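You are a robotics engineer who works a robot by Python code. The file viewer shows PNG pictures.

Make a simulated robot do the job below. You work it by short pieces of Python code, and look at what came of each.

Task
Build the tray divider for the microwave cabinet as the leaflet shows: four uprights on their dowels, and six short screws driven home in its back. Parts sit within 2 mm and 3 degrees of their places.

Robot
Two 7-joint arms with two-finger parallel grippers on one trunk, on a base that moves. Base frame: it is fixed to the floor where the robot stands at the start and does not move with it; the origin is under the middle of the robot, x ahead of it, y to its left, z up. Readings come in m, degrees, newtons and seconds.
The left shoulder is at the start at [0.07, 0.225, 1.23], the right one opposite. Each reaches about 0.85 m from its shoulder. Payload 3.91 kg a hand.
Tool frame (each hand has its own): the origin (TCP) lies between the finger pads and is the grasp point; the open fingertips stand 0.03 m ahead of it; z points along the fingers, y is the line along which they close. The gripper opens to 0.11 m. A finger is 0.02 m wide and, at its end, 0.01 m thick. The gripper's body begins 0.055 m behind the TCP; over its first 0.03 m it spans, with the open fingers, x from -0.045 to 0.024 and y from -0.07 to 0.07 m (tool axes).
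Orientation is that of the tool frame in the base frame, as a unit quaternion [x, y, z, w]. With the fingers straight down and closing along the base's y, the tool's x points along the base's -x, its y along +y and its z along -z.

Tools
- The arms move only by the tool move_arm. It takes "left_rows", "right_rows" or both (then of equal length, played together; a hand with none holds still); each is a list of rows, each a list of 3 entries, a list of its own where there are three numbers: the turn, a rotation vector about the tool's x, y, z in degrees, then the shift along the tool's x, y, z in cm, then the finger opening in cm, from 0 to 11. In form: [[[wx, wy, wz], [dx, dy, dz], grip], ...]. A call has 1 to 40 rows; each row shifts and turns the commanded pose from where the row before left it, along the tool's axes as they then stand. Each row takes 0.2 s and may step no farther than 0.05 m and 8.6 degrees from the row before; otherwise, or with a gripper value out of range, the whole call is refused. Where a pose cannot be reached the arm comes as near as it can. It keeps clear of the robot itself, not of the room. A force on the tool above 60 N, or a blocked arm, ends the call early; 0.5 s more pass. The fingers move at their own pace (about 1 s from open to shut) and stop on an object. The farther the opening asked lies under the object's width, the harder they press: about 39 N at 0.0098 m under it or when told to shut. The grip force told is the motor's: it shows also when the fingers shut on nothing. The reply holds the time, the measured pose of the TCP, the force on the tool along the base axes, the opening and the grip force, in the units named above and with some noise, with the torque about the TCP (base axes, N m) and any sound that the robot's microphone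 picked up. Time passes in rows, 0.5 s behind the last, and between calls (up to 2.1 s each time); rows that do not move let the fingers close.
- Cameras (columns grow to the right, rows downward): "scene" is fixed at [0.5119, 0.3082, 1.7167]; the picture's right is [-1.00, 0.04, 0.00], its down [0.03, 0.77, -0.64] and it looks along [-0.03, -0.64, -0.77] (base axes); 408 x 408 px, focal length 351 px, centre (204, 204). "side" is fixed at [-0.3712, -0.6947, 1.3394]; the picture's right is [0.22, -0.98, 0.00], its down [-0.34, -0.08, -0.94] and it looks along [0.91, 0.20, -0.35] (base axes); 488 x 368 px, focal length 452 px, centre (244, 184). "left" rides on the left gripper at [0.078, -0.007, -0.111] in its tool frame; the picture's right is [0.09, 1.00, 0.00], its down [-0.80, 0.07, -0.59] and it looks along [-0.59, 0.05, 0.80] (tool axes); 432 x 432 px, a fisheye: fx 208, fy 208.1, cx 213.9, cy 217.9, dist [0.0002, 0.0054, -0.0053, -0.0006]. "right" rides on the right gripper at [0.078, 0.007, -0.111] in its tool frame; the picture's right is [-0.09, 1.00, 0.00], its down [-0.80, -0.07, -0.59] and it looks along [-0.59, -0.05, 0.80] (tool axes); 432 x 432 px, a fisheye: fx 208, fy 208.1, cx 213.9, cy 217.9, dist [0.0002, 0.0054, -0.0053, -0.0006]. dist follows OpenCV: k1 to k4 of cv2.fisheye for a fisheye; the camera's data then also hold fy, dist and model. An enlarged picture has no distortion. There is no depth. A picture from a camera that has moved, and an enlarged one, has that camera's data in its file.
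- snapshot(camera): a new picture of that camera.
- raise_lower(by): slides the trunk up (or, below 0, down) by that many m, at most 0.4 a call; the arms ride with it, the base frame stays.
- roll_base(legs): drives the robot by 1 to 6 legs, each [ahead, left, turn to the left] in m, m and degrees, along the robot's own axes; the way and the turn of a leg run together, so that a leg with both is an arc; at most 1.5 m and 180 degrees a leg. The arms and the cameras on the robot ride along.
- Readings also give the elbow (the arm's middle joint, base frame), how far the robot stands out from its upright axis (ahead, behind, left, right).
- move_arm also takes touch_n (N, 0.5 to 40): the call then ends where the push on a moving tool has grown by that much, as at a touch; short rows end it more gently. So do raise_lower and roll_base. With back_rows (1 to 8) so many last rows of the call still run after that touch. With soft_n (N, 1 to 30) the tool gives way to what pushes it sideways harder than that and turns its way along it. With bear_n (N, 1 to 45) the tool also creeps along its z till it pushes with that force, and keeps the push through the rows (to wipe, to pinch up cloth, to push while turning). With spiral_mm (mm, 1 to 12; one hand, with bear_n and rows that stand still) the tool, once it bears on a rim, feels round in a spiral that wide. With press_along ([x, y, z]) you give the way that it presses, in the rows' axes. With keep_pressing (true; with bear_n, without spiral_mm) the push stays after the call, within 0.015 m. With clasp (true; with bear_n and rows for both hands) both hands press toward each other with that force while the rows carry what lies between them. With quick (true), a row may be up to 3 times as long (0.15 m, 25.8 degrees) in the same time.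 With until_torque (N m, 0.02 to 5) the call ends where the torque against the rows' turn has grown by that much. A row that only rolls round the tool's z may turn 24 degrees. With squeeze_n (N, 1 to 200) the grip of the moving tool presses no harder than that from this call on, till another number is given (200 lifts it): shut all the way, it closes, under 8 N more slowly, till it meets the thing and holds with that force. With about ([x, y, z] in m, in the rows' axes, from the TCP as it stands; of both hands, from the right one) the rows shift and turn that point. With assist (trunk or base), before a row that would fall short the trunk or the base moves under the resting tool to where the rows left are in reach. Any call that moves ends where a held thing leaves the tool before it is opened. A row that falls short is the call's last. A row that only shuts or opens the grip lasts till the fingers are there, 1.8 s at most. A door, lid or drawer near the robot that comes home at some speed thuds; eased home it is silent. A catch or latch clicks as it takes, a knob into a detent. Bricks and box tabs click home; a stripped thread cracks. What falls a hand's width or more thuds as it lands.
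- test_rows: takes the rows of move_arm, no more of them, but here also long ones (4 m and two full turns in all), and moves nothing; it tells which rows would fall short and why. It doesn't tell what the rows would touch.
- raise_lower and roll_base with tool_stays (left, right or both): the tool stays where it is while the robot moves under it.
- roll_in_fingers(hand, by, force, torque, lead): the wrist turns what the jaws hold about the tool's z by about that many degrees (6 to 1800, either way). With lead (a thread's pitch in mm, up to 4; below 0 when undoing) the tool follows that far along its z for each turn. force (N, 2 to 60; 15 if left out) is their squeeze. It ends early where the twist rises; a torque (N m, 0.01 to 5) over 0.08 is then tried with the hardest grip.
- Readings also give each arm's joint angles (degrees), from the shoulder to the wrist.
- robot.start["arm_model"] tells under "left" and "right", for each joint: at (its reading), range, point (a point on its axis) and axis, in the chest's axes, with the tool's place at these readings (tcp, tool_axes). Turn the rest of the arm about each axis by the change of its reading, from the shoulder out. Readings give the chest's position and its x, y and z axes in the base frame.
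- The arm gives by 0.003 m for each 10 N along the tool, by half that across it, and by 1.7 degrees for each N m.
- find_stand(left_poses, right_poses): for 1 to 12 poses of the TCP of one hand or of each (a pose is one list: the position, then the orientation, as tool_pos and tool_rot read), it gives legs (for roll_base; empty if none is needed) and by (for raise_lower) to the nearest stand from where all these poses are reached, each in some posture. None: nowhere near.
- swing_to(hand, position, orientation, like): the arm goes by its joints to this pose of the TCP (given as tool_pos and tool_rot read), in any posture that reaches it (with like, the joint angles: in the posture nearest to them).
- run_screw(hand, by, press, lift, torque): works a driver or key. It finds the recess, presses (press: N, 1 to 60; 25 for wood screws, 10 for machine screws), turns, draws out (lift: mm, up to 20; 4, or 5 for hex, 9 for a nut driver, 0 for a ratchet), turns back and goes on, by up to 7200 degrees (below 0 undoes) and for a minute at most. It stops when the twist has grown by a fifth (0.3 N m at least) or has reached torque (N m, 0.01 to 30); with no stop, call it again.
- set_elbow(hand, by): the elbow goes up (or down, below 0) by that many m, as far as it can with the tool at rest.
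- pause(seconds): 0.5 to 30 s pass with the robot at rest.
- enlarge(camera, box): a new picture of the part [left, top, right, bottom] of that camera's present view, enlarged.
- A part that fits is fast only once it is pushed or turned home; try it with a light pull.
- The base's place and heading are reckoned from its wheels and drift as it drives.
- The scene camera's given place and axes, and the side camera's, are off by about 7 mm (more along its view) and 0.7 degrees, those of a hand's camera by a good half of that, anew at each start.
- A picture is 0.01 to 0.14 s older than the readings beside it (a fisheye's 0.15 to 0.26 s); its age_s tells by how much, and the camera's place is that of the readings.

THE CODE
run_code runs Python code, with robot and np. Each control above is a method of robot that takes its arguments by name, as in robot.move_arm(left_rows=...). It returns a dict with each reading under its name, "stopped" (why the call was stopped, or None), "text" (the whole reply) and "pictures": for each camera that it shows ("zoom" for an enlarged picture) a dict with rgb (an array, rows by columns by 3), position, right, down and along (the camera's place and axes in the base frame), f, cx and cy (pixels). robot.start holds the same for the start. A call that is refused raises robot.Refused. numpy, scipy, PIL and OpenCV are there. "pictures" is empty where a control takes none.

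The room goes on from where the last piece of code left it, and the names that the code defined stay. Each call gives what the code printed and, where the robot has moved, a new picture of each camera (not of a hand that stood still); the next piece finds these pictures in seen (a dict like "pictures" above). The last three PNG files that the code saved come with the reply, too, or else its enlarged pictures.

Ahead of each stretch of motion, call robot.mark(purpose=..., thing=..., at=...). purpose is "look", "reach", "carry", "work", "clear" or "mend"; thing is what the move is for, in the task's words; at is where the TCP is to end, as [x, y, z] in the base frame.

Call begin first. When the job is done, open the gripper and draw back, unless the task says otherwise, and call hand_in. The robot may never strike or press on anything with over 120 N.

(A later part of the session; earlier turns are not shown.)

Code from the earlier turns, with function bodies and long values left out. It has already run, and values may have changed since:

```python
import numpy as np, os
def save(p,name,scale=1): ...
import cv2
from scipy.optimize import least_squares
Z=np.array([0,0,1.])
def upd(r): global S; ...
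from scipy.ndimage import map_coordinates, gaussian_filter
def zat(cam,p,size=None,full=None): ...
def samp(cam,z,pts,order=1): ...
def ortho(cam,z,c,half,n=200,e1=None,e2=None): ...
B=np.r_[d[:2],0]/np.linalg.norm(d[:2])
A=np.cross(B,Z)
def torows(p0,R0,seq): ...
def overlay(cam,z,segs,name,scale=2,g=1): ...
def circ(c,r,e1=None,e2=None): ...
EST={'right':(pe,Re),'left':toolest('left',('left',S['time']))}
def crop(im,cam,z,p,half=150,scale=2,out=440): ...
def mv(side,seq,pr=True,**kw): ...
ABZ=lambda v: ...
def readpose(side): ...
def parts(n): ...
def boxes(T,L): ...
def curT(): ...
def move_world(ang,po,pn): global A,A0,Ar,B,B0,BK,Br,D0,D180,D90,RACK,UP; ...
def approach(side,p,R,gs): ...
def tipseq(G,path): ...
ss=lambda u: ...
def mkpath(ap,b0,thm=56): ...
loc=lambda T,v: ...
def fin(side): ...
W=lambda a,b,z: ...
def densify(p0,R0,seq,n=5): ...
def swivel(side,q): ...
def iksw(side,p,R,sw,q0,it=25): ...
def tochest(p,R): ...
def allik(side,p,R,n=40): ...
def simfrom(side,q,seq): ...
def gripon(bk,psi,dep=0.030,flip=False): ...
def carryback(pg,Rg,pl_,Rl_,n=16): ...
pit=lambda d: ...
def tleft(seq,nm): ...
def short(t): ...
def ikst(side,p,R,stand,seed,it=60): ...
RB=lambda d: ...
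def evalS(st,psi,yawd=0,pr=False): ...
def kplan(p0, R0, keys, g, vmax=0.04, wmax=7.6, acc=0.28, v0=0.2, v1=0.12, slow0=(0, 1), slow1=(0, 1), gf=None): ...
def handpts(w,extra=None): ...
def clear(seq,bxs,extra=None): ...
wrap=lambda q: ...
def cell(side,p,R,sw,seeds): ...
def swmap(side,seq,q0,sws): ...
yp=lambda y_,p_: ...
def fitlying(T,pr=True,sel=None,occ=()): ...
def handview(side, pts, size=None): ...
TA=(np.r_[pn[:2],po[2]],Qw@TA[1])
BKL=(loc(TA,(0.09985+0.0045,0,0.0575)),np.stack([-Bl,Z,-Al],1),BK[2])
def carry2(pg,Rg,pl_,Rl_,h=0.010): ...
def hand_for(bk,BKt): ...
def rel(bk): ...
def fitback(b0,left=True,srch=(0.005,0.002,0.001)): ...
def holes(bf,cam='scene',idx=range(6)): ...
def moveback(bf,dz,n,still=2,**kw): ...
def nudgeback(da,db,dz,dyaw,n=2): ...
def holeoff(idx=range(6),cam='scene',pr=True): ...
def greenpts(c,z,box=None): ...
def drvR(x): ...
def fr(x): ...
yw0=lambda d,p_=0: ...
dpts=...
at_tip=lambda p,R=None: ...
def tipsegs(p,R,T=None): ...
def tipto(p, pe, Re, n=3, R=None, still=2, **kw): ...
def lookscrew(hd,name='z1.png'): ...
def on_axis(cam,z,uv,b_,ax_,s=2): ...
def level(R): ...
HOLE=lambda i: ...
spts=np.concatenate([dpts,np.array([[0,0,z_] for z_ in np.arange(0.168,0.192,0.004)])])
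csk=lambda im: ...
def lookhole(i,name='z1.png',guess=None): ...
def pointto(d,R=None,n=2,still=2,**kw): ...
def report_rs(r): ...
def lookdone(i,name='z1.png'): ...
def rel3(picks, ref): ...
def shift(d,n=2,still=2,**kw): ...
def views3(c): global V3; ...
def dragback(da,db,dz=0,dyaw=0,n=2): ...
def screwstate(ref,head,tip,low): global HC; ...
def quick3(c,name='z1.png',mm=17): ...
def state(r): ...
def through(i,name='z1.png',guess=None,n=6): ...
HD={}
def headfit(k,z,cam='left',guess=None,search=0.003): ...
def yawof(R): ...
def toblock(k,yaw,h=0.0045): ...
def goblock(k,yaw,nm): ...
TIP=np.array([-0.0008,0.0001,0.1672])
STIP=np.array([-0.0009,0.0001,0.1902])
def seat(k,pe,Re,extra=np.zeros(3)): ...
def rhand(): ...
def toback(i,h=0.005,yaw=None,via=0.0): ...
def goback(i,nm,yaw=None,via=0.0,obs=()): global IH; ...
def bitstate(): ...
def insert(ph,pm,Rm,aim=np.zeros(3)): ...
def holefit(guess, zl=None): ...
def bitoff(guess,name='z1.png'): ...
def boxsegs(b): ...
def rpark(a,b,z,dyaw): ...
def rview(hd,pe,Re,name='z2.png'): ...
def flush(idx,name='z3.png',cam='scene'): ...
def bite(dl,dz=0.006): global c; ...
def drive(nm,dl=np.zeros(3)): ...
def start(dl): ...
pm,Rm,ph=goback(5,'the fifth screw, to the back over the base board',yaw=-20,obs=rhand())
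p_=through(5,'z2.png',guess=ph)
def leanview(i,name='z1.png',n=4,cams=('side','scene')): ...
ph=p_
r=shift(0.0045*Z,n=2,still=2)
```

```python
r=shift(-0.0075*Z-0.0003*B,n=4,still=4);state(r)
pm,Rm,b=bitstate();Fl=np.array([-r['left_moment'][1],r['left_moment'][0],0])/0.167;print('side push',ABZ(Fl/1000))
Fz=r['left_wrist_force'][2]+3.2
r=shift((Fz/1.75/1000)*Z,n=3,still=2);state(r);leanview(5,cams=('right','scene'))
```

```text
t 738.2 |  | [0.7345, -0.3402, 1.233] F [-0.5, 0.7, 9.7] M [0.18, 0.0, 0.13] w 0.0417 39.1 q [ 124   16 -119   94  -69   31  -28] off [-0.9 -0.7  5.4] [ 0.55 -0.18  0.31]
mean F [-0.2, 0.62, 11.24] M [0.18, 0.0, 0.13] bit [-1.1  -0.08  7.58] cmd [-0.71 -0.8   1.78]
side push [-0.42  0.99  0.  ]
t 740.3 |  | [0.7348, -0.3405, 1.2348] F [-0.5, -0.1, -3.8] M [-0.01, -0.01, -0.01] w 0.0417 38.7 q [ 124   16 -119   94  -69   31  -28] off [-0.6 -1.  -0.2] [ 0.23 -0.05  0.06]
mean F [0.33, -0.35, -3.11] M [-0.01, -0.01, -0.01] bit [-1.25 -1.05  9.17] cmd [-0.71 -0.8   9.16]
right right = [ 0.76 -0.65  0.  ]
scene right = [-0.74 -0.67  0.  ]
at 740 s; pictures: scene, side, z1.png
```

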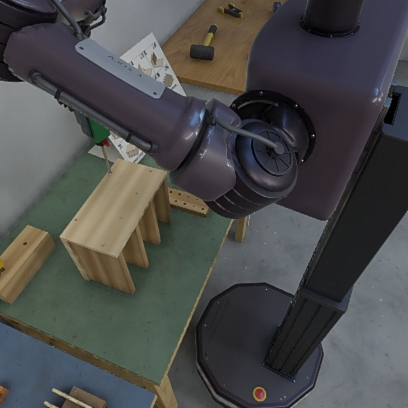

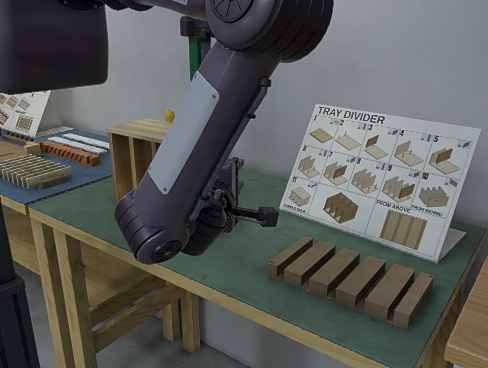

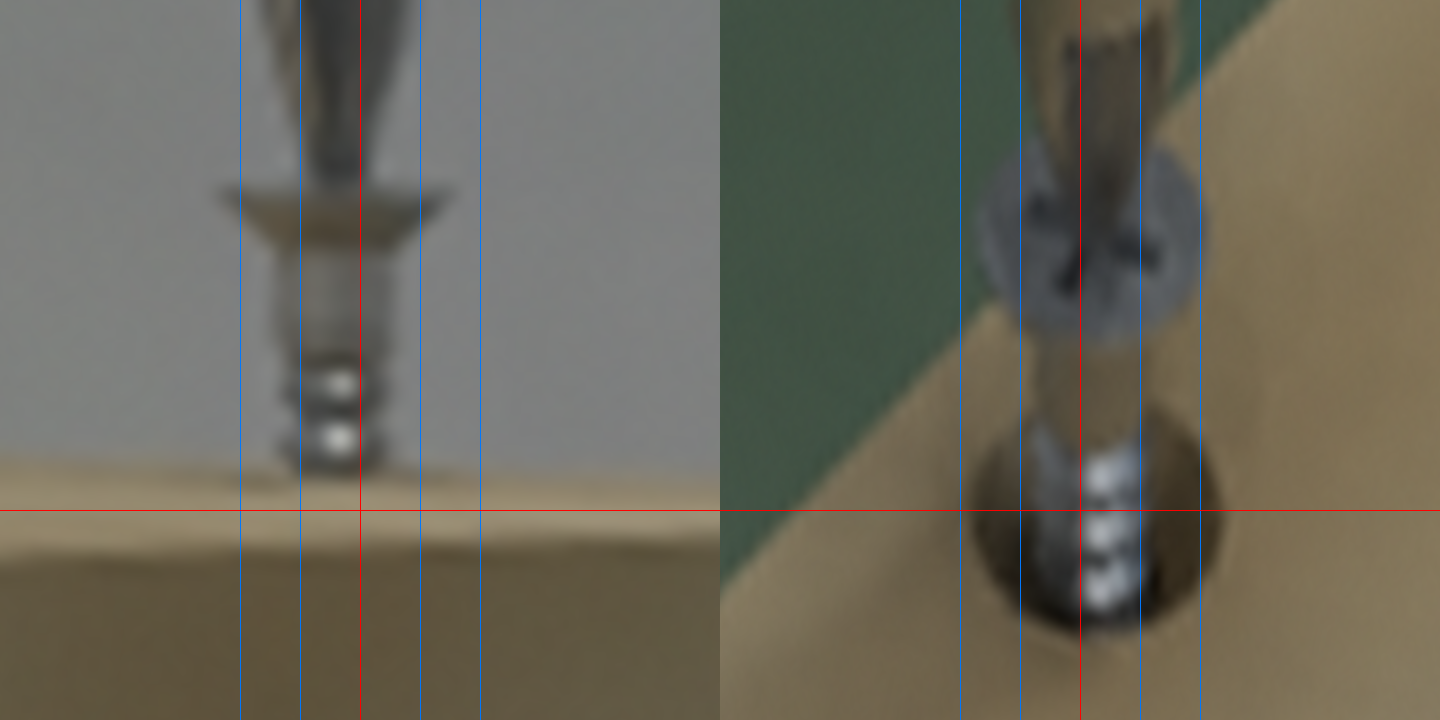

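```python
drive('the fifth screw',-0.0016*Z);leanview(5,'z3.png',cams=('right','scene'))
```

```text
t 741.3 |  | [0.7339, -0.3393, 1.2389] F [-0.2, 0.3, -2.8] M [0.01, -0.03, 0.01] w 0.0417 38.6 q [ 124   16 -118   94  -70   31  -28] off [-1.5  0.2 -0.1] [0.38 0.01 0.06]
mean F None M [0.01, -0.03, 0.01] bit [-2.25 -0.29 13.12] cmd [-0.71 -0.8  13.16]
t 765.9 the driver has come to a stand: the screw is home, or wants a harder push F [1.5, -0.2, -2.9] M [-0.08, -0.19, 0.04] w 0.0417 q [ 122   17 -118   95  -70   29  -26] right F [0.7, 0.2, 0.3]
   > turned: 0.0
   > stopped: the driver has come to a stand: the screw is home, or wants a harder push
bit [-1.76 -0.6  -0.43] yaw -18.013179988990473
right right = [ 0.76 -0.65  0.  ]
scene right = [-0.74 -0.67  0.  ]
at 766 s; pictures: scene, left, side, z1.png, z2.png, z3.png
```

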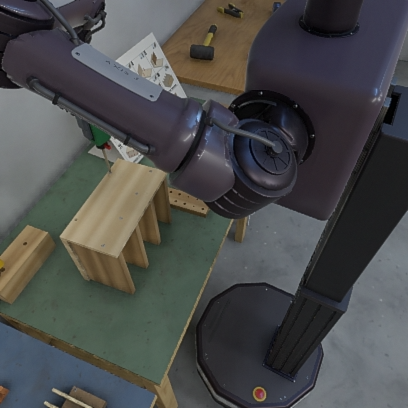

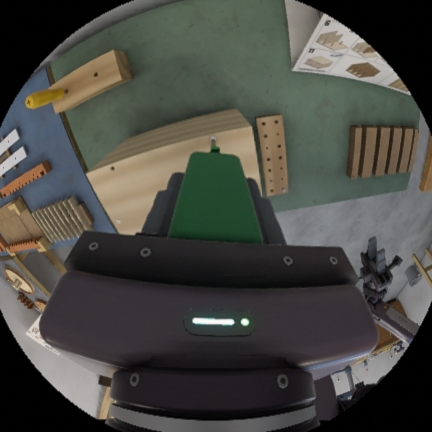

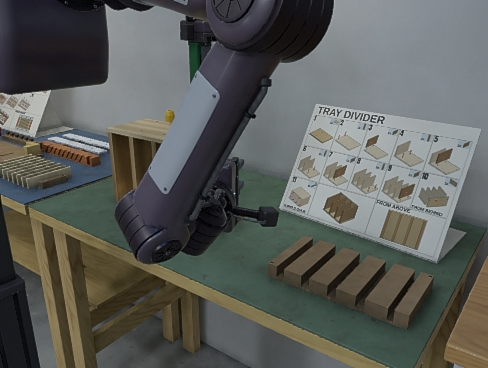

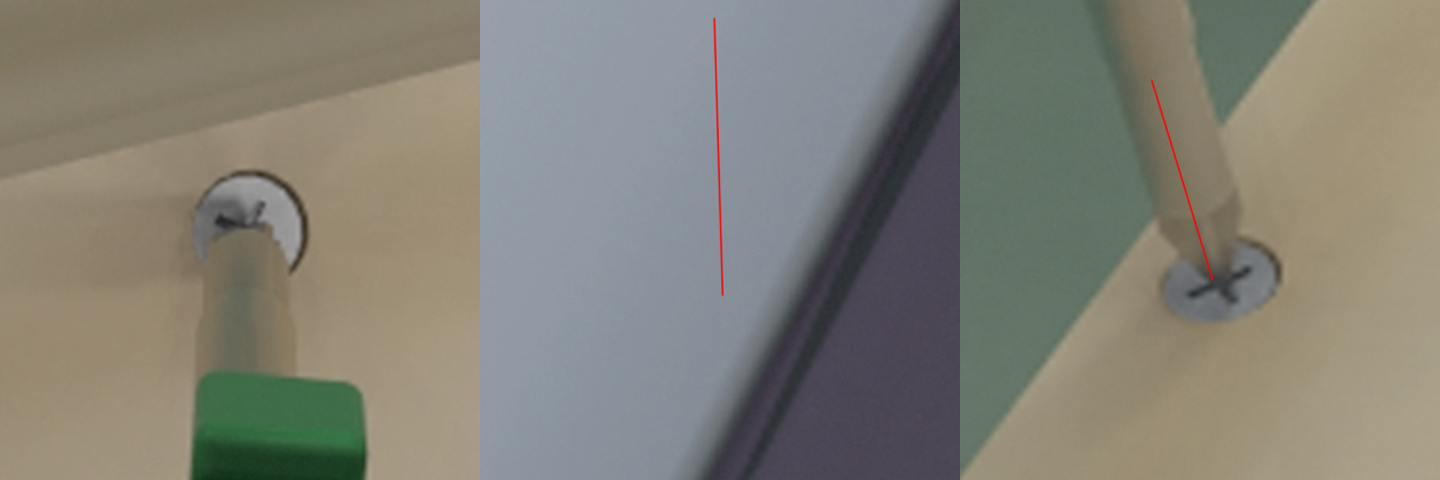

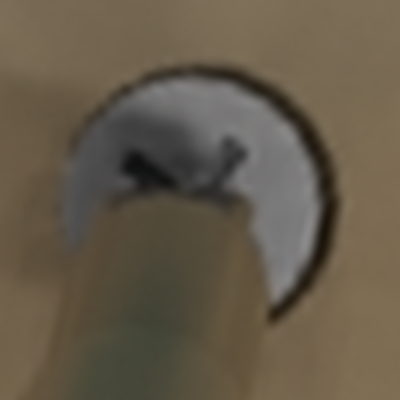

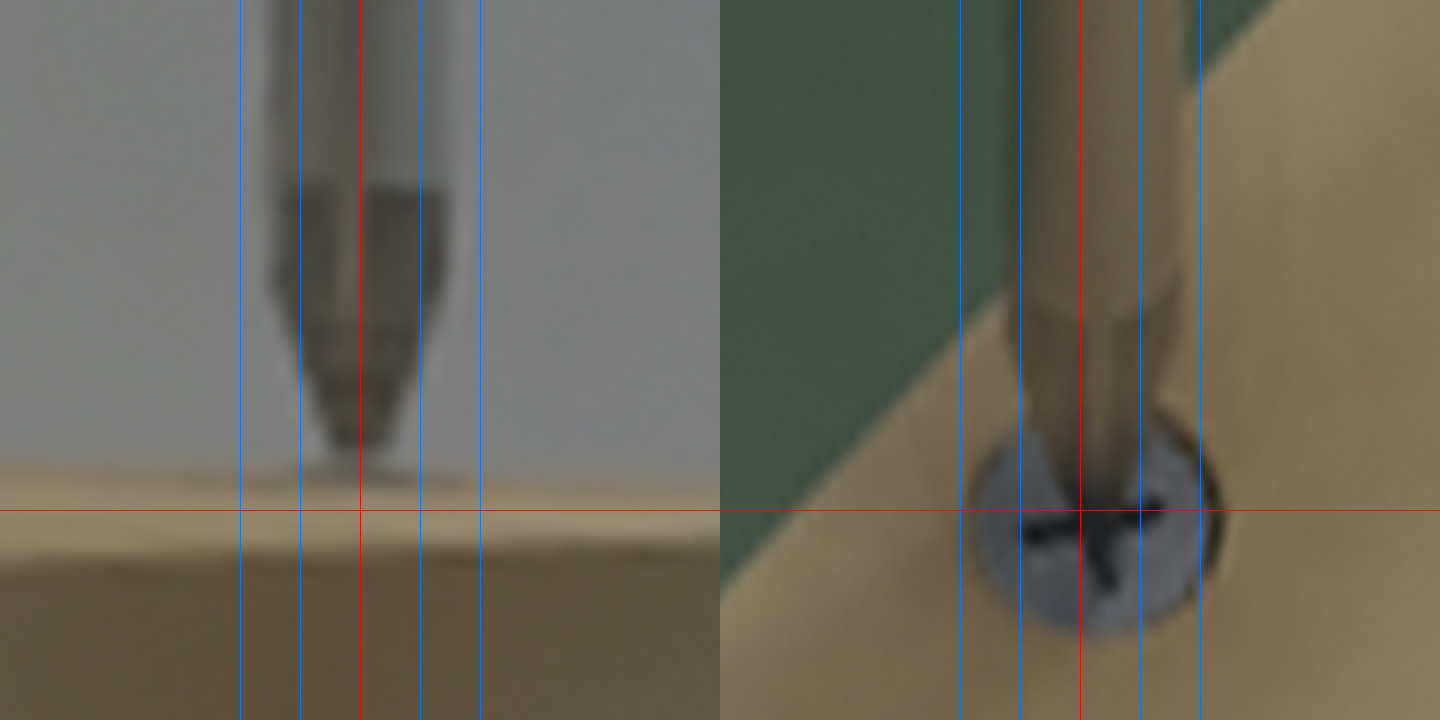

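```python
sl,tg=toblock('R0',26);sq=[(p,R,4.2) for p,R,g in sl];cr=clear(sq,rhand(),dpts).min();print(cr);assert cr>50
pe,Re=goblock('R0',26,'the sixth screw, in the block');rview(HD['R0'],pe,Re)
```

```text
114
20 [  7  17  23  23  23  25  38  62  94 109 117 105  93  90  89  90  91  89  89  89]
every row is in reach
t 770.2 |  | [0.4826, -0.3806, 1.053] F [-0.4, 0.5, -2.9] M [-0.01, 0.0, 0.01] w 0.0417 38.7 q [ 102  -12 -116  102  -59    6   57] off [0.7 0.1 1.5] [-0.01  0.57  0.19]
pnp 8 turn [ 0.18 -0.08  0.09] shift [ 0.56 -0.65  0.04] res 0.24
tip - head [-0.15 -0.75  6.57]
at 771 s; pictures: scene, left, side, z1.png, z2.png
```

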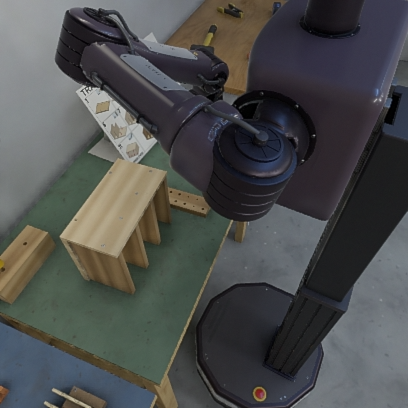

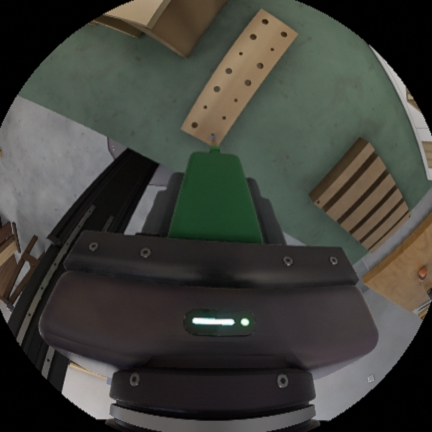

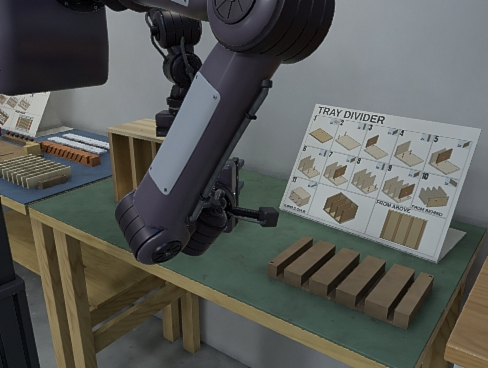

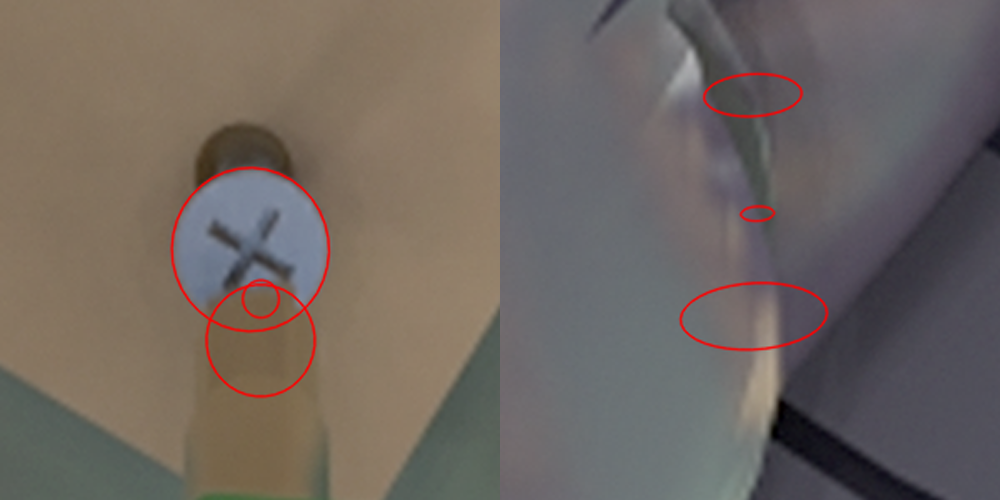

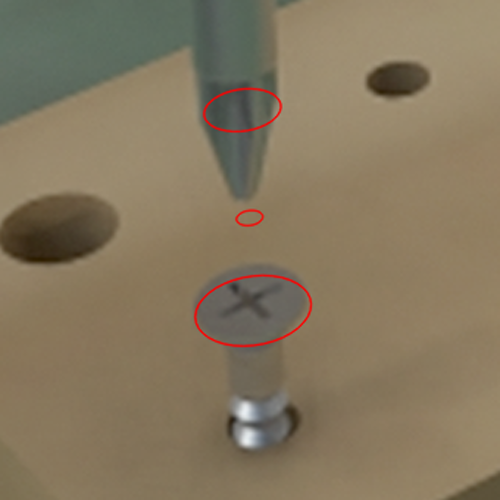

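```python
pe,Re=seat('R0',pe,Re,extra=-0.0003*Z);rview(HD['R0'],pe,Re)
```

```text
t 772.4 |  | [0.4815, -0.3788, 1.0429] F [0.3, -0.2, -1.8] M [-0.07, -0.13, -0.01] w 0.0417 39.1 q [ 101  -13 -117  102  -58    4   56] off [-1.1  1.3  1.1] [-0.12  0.25  0.12]
[0.62, -0.47, -2.38]
pnp 8 turn [ 0.24 -0.09  0.11] shift [ 0.39 -0.97  0.38] res 0.14
tip - head [-0.77  0.75 -3.47]
at 772 s; pictures: scene, left, side, z1.png, z2.png
```

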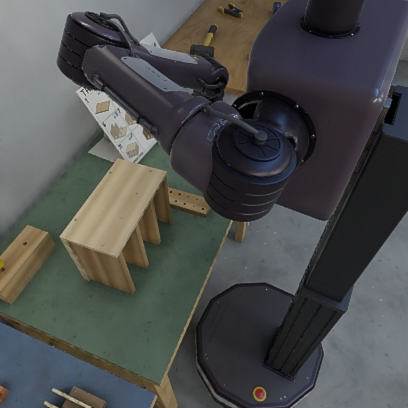

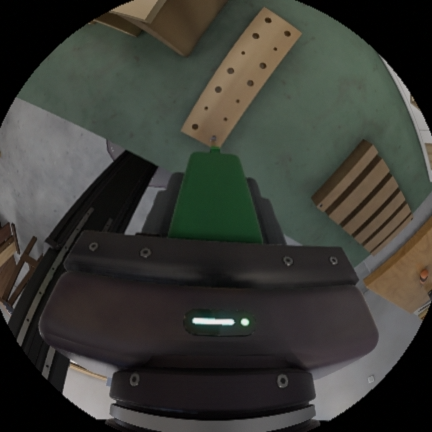

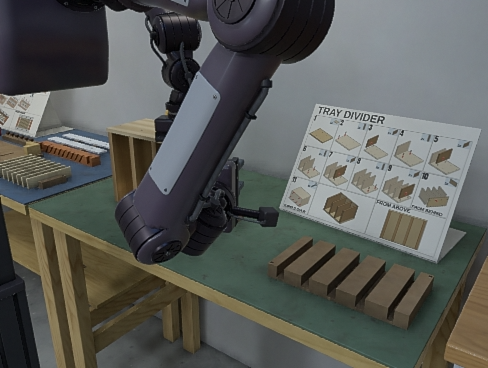

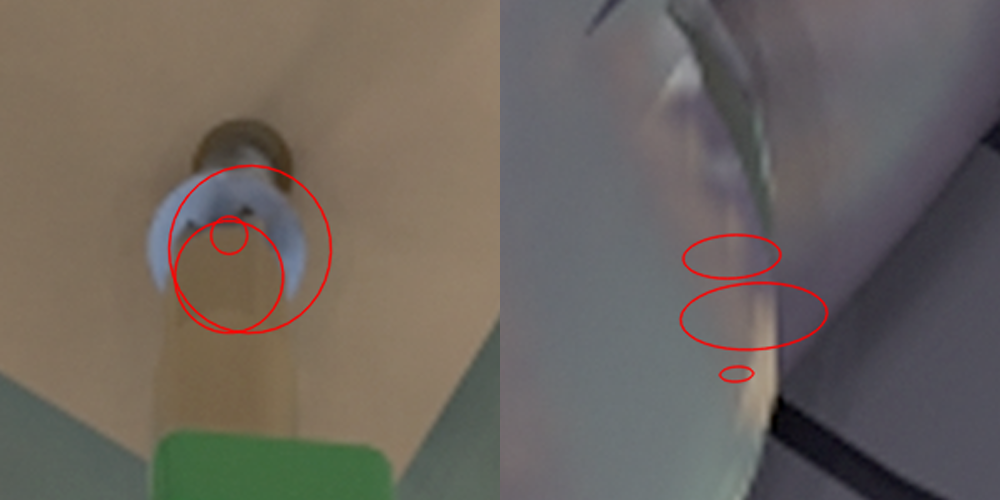

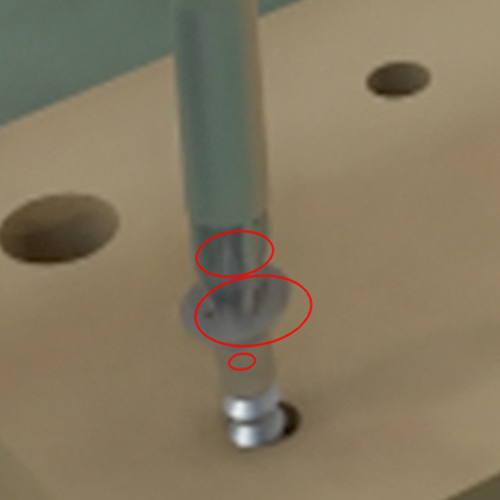

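```python
IH=4;E0=EST['left'];p1=E0[0]+0.0013*A-0.0012*B+0.0005*Z;EST['left']=(p1,E0[1])
sl,tg=toback(4,yaw=26);EST['left']=E0;sl=[(p1,E0[1],0)]+sl
sq=[(p,R,4.2) for p,R,g in sl];cl=clear(sq,boxes(TA,parts(4))+[BKL]+rhand(),spts);print(len(sl),cl)
t=robot.test_rows(left_rows=torows(*EST['left'],sl));print(t['text']);assert 'every row' in t['text'] and cl[:-4].min()>=8
robot.mark(purpose='carry',thing='the sixth screw, to the back over the base board',at=tg.tolist())
r=mv('left',sl);r=upd(robot.pause(seconds=0.6));pm,Rm,ph=lookhole(4)
p_=through(4,'z2.png',guess=ph);print(ABZ(p_-ph));leanview(4,'z3.png',cams=('right','scene'))
```

```text
25 [ 80  89  89  88  88  91 103 114 107  92  62  36  26  27  27  27  27  26  25  24  20  13   7   7   7]
every row is in reach
t 777.7 |  | [0.7987, -0.187, 1.2528] F [0.1, -0.1, -3.0] M [0.01, -0.03, 0.01] w 0.0417 38.4 q [ 135   41 -129  107  -74   29    2] off [-0.3  2.3 -1. ] [-0.    0.11  0.19]
hole seen [-1.98 -0.06  0.  ] r 3.99 e 0.21 sc 17 | point - hole [0.65 1.43 4.59]
r 4.19 e 0.40
[-5.41 -2.01  0.  ]
right right = [ 0.85 -0.53  0.  ]
scene right = [-0.6 -0.8  0. ]
at 778 s; pictures: scene, left, side, z1.png, z2.png, z3.png
```

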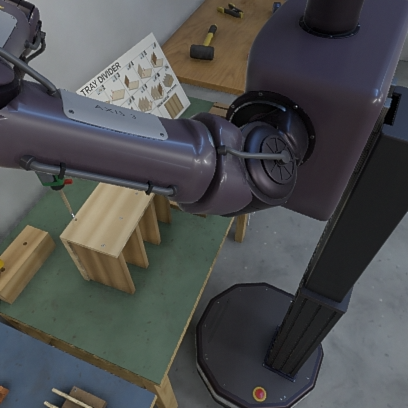

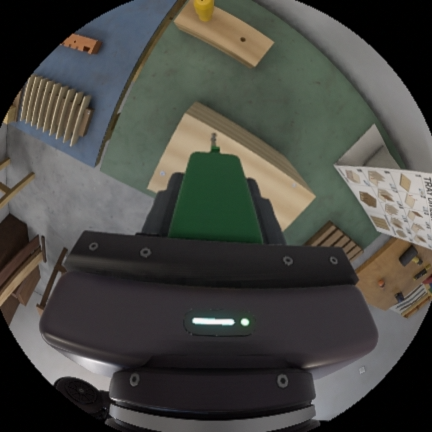

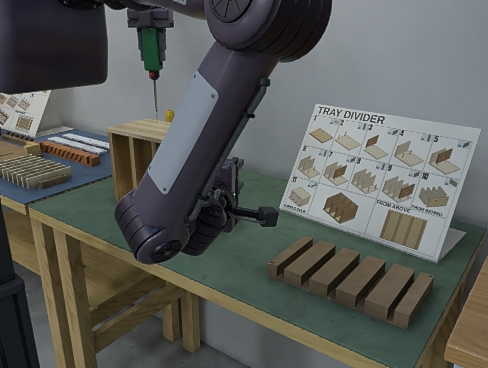

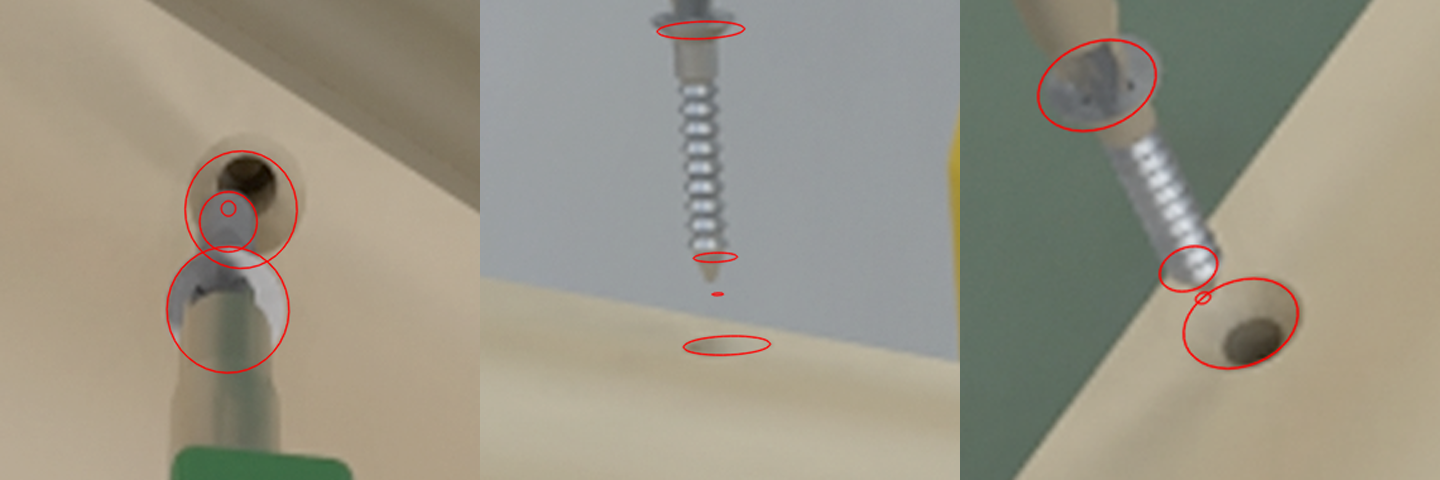

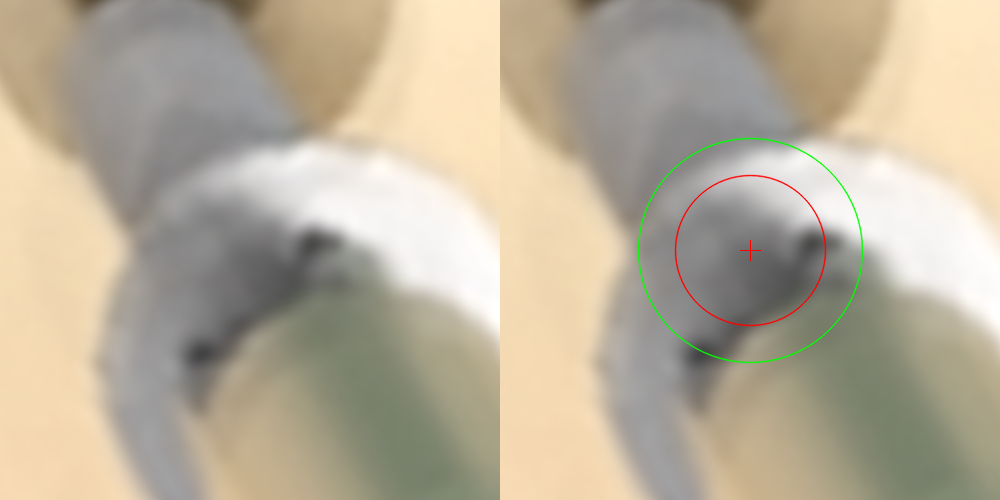

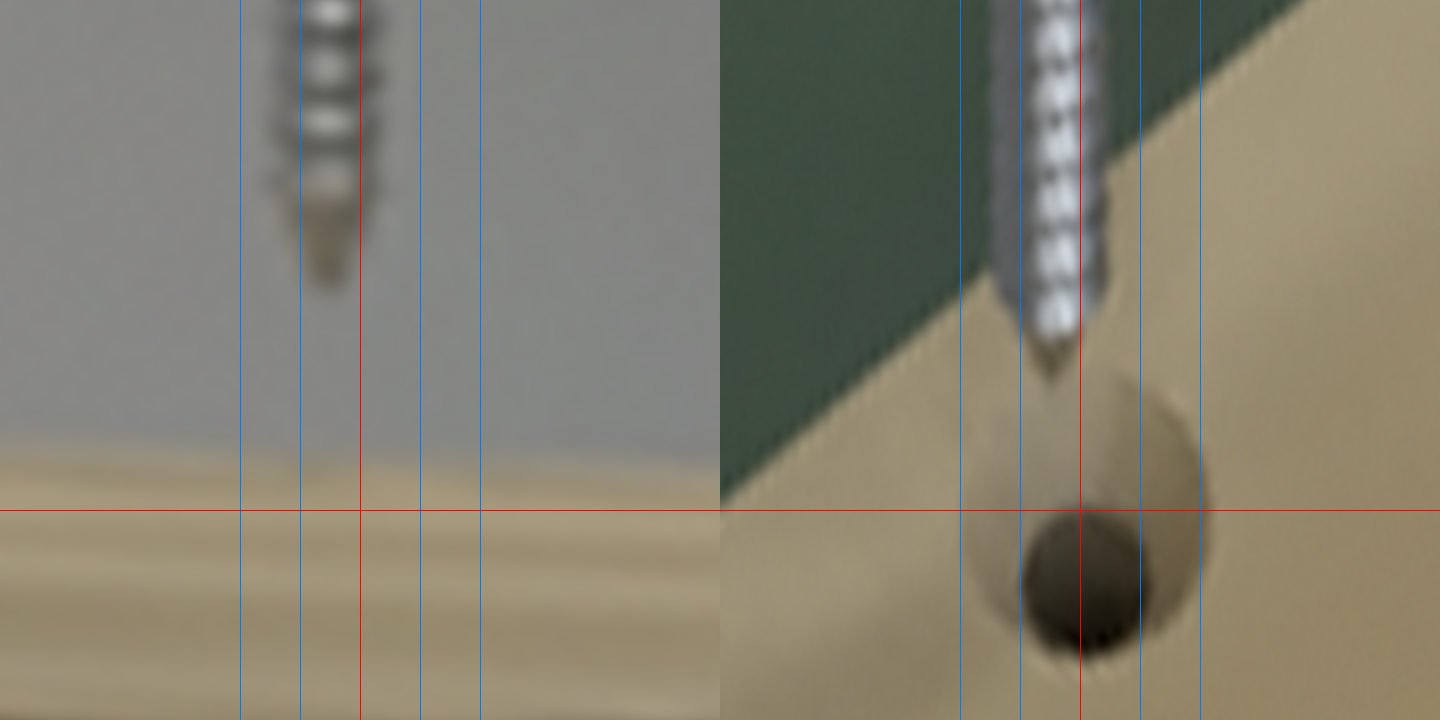

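```python
ph2,e,_=holefit(ph+0.00114*A);print(ABZ(ph2-ph),e,'point-hole',ABZ(pm+Rm@STIP-ph2))
off=ABZ(pm+Rm@STIP-ph2);assert abs(off[0]+0.55)<0.5 and abs(off[1]-1.7)<0.5
ph=ph2;dz=insert(ph,pm,Rm,-0.0001*A+0.0003*B);c,o=bitoff(ph,'z2.png');leanview(4,'z3.png')
```

```text
[-0.23 -0.51  0.  ] 0.2663867395897241 point-hole [0.88 1.94 4.59]
Traceback (most recent call last):
  File "code242", line 2, in <module>
    off=ABZ(pm+Rm@STIP-ph2);assert abs(off[0]+0.55)<0.5 and abs(off[1]-1.7)<0.5
                                   ^^^^^^^^^^^^^^^^^^^^^^^^^^^^^^^^^^^^^^^^^^^^
AssertionError
at 778 s; pictures: 3161_zoom.png
```

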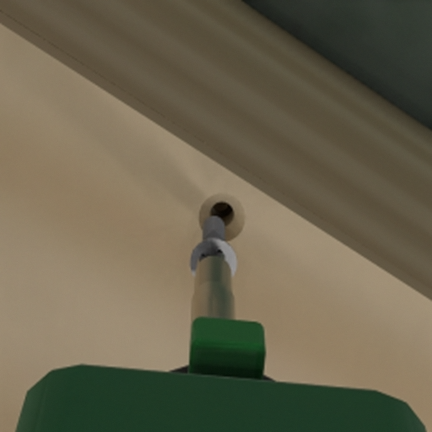

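```python
def borefit(guess,name='z2.png'):
    zl=handview('left',[guess],20)[0][1];pm,Rm=readpose('left');ex=Rm[:,0]*[1,1,0];ex/=np.linalg.norm(ex);ey=np.cross(ex,Z);c=np.array(guess,float)-0.002*Z
    an=np.radians(np.linspace(-70,85,32));U=np.cos(an)[:,None]*ex+np.sin(an)[:,None]*ey
    for w in(0.0012,0.0007,0.0005):
        rs=0.00225+np.linspace(-w,w,41);pr=samp('left',zl,c+U[:,None]*rs[None,:,None]).sum(-1)
        g=gaussian_filter(np.gradient(pr,axis=1),(0,1.5));E=c+U*rs[g.argmax(1)][:,None]
        s=least_squares(lambda x:(np.linalg.norm(E[:,:2]-x,axis=1)-0.00225)/0.0001,c[:2],loss='cauchy',x_scale=0.001);c=np.r_[s.x,c[2]]
    h=c+0.002*Z;save(crop(overlay('left',zl,[circ(h,0.00425),circ(c,0.00225)],None,2,0.7),'left',zl,h+0.004*Z,230,2,500),name);return h,np.median(np.abs(s.fun))*0.1,pm,Rm
ph2,e,pm,Rm=borefit(ph+0.00114*A);print(ABZ(ph2-ph),e,'point-hole',ABZ(pm+Rm@STIP-ph2))
```

```text
[1.01 0.11 0.  ] 0.027496639726705102 point-hole [-0.36  1.32  4.59]
at 778 s; pictures: z2.png
```

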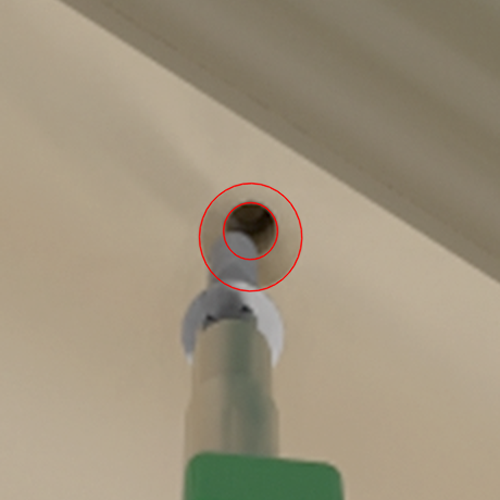

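```python
ph=ph2;dz=insert(ph,pm,Rm,0.0001*A+0.0002*B);leanview(4,'z3.png')
h,e,pm,Rm=borefit(ph);print('bit - hole',ABZ(pm+Rm@TIP-h),e)
```

```text
t 781.0 | stopped in row 11 (left hand): the force on the tool changed | [0.7974, -0.1896, 1.2369] F [0.1, -0.3, -3.4] M [0.0, 0.0, -0.04] w 0.0417 38.6 q [ 133   41 -130  107  -72   27    2] off [-1.5  0.1  3. ] [-0.    0.07  0.12]
bit [-0.83 -0.6  11.25] point [ -0.97  -0.69 -11.75]
side right = [ 0.73 -0.69  0.  ]
scene right = [-0.6 -0.8  0. ]
bit - hole [-0.27 -0.67 11.25] 0.1051518139872016
at 781 s; pictures: scene, left, side, z1.png, z3.png, z2.png
```

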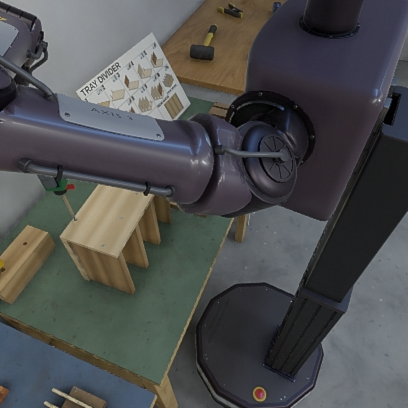

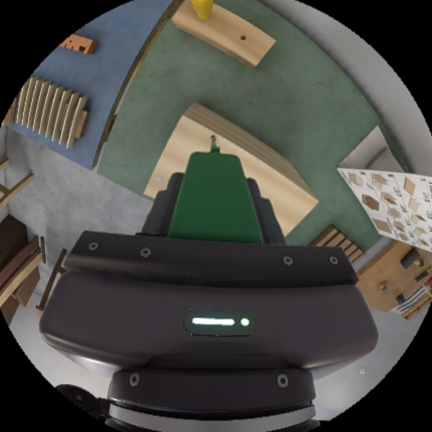

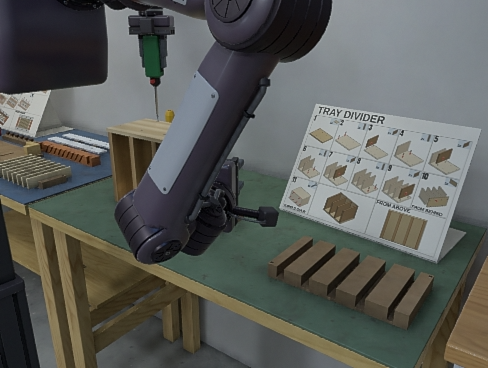

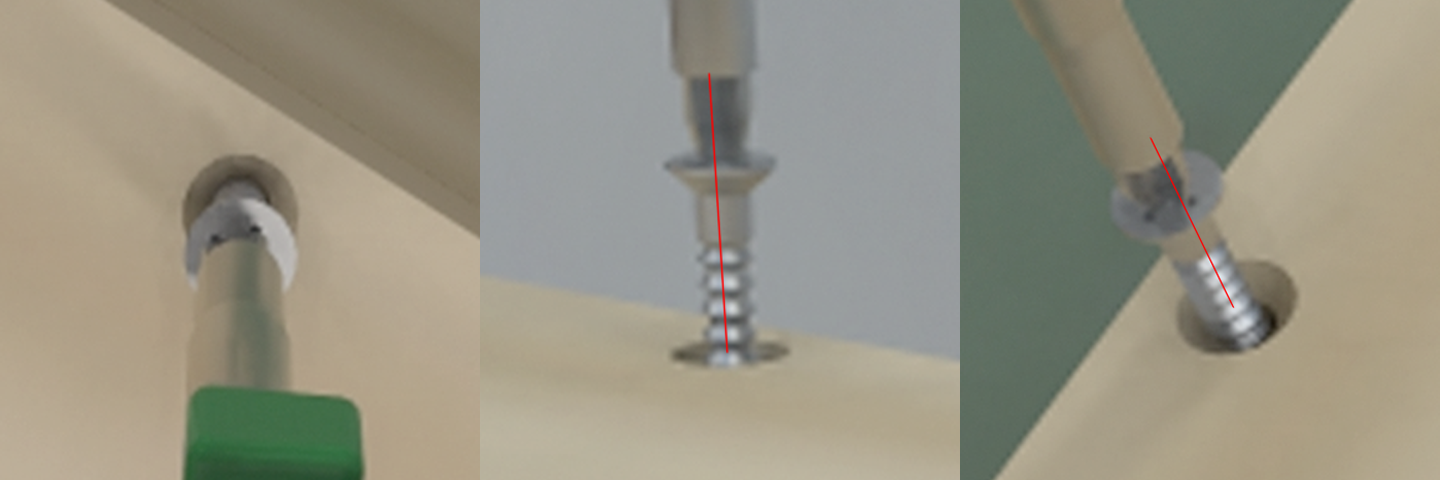

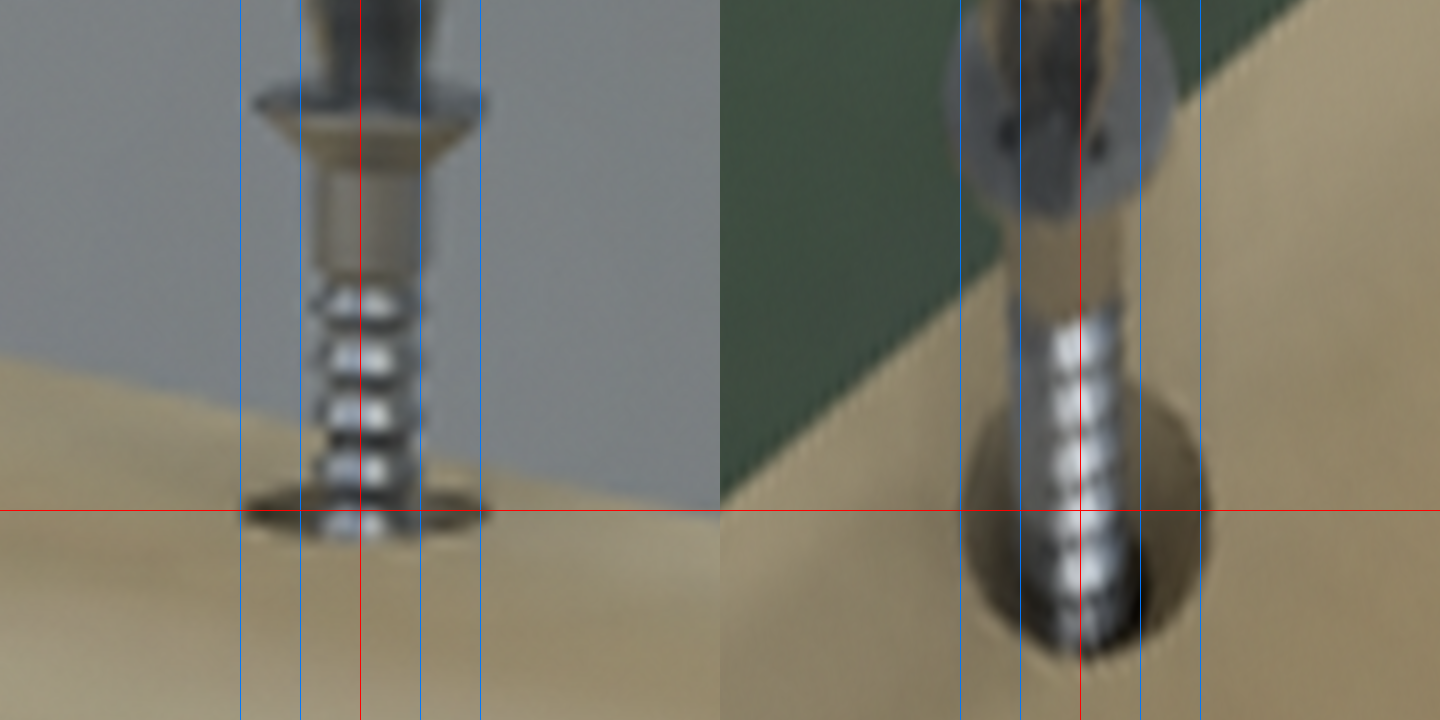

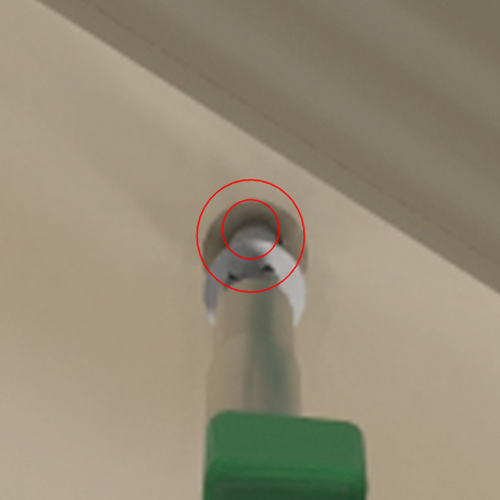

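```python
robot.mark(purpose='work',thing='the sixth screw, started in its pilot',at=(EST['left'][0]-0.004*Z).tolist())
r,b=bite(-0.0005*A-0.0005*B,dz=0.008)
Fz=r['left_wrist_force'][2]+3.2
r=shift((Fz/2.0/1000)*Z,n=3,still=2);state(r);leanview(4)
```

```text
t 782.8 |  | [0.7966, -0.1896, 1.233] F [-0.4, 0.6, 9.5] M [0.26, 0.15, 0.1] w 0.0417 39.2 q [ 132   40 -129  106  -72   27    2] off [-1.6  0.3  4. ] [0.34 0.08 0.35]
bit [-2.69 -0.45  7.21] [-0.59, 1.62, 11.23] [-0.4, 0.6, 9.5] [0.26, 0.15, 0.1]
t 784.3 |  | [0.798, -0.1897, 1.2343] F [-1.1, -0.3, -3.2] M [0.12, 0.07, -0.02] w 0.0417 38.4 q [ 132   41 -129  107  -72   27    2] off [-0.2  0.2 -1.1] [0.11 0.31 0.12]
mean F [-0.81, 0.28, -3.65] M [0.12, 0.07, -0.02] bit [-1.36 -0.86  8.55] cmd [-0.46 -0.94  9.6 ]
side right = [ 0.73 -0.69  0.  ]
scene right = [-0.6 -0.8  0. ]
at 784 s; pictures: scene, side, z1.png
```

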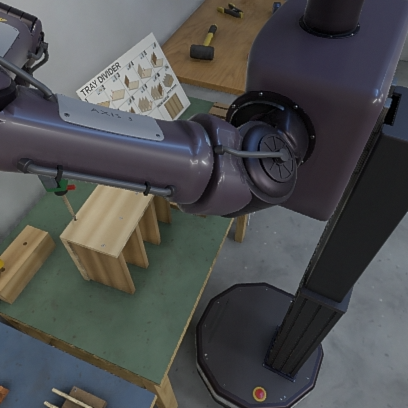

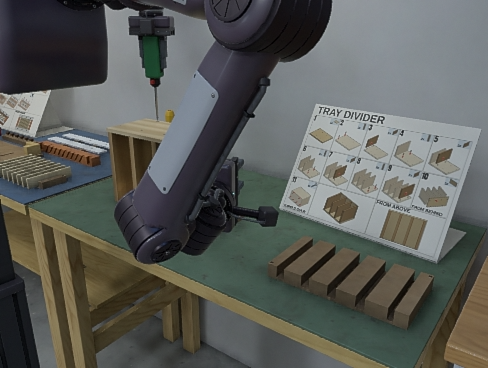

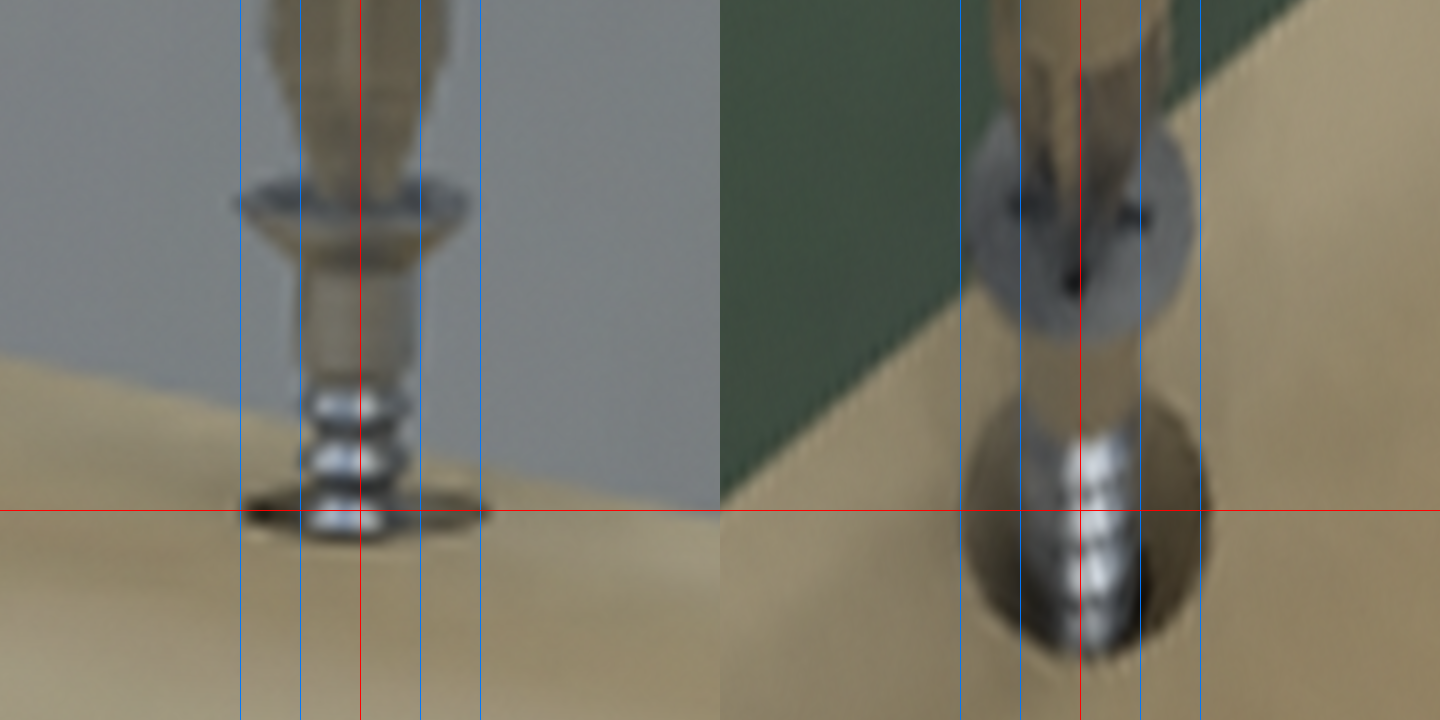

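```python
drive('the sixth screw',-0.0006*Z-0.0005*A+0.0004*B);leanview(4,'z3.png')
```

```text
t 785.0 |  | [0.7978, -0.1911, 1.2397] F [0.1, -1.1, -2.7] M [0.02, 0.01, 0.01] w 0.0417 38.5 q [ 133   41 -129  107  -73   27    2] off [-0.1 -1.7 -0.7] [-0.12  0.07  0.12]
mean F None M [0.02, 0.01, 0.01] bit [-0.17 -1.78 14.08] cmd [-0.96 -0.54 14.6 ]
t 809.6 the driver has come to a stand: the screw is home, or wants a harder push F [0.8, -1.0, -3.1] M [-0.12, -0.15, -0.03] w 0.0417 q [ 130   41 -128  107  -73   24    5] right F [-0.4, -0.7, 0.3]
   > turned: 0.0
   > stopped: the driver has come to a stand: the screw is home, or wants a harder push
bit [-1.1  -0.34 -1.25] yaw 28.258986832141233
side right = [ 0.73 -0.69  0.  ]
scene right = [-0.6 -0.8  0. ]
at 810 s; pictures: scene, left, side, z1.png, z2.png, z3.png
```

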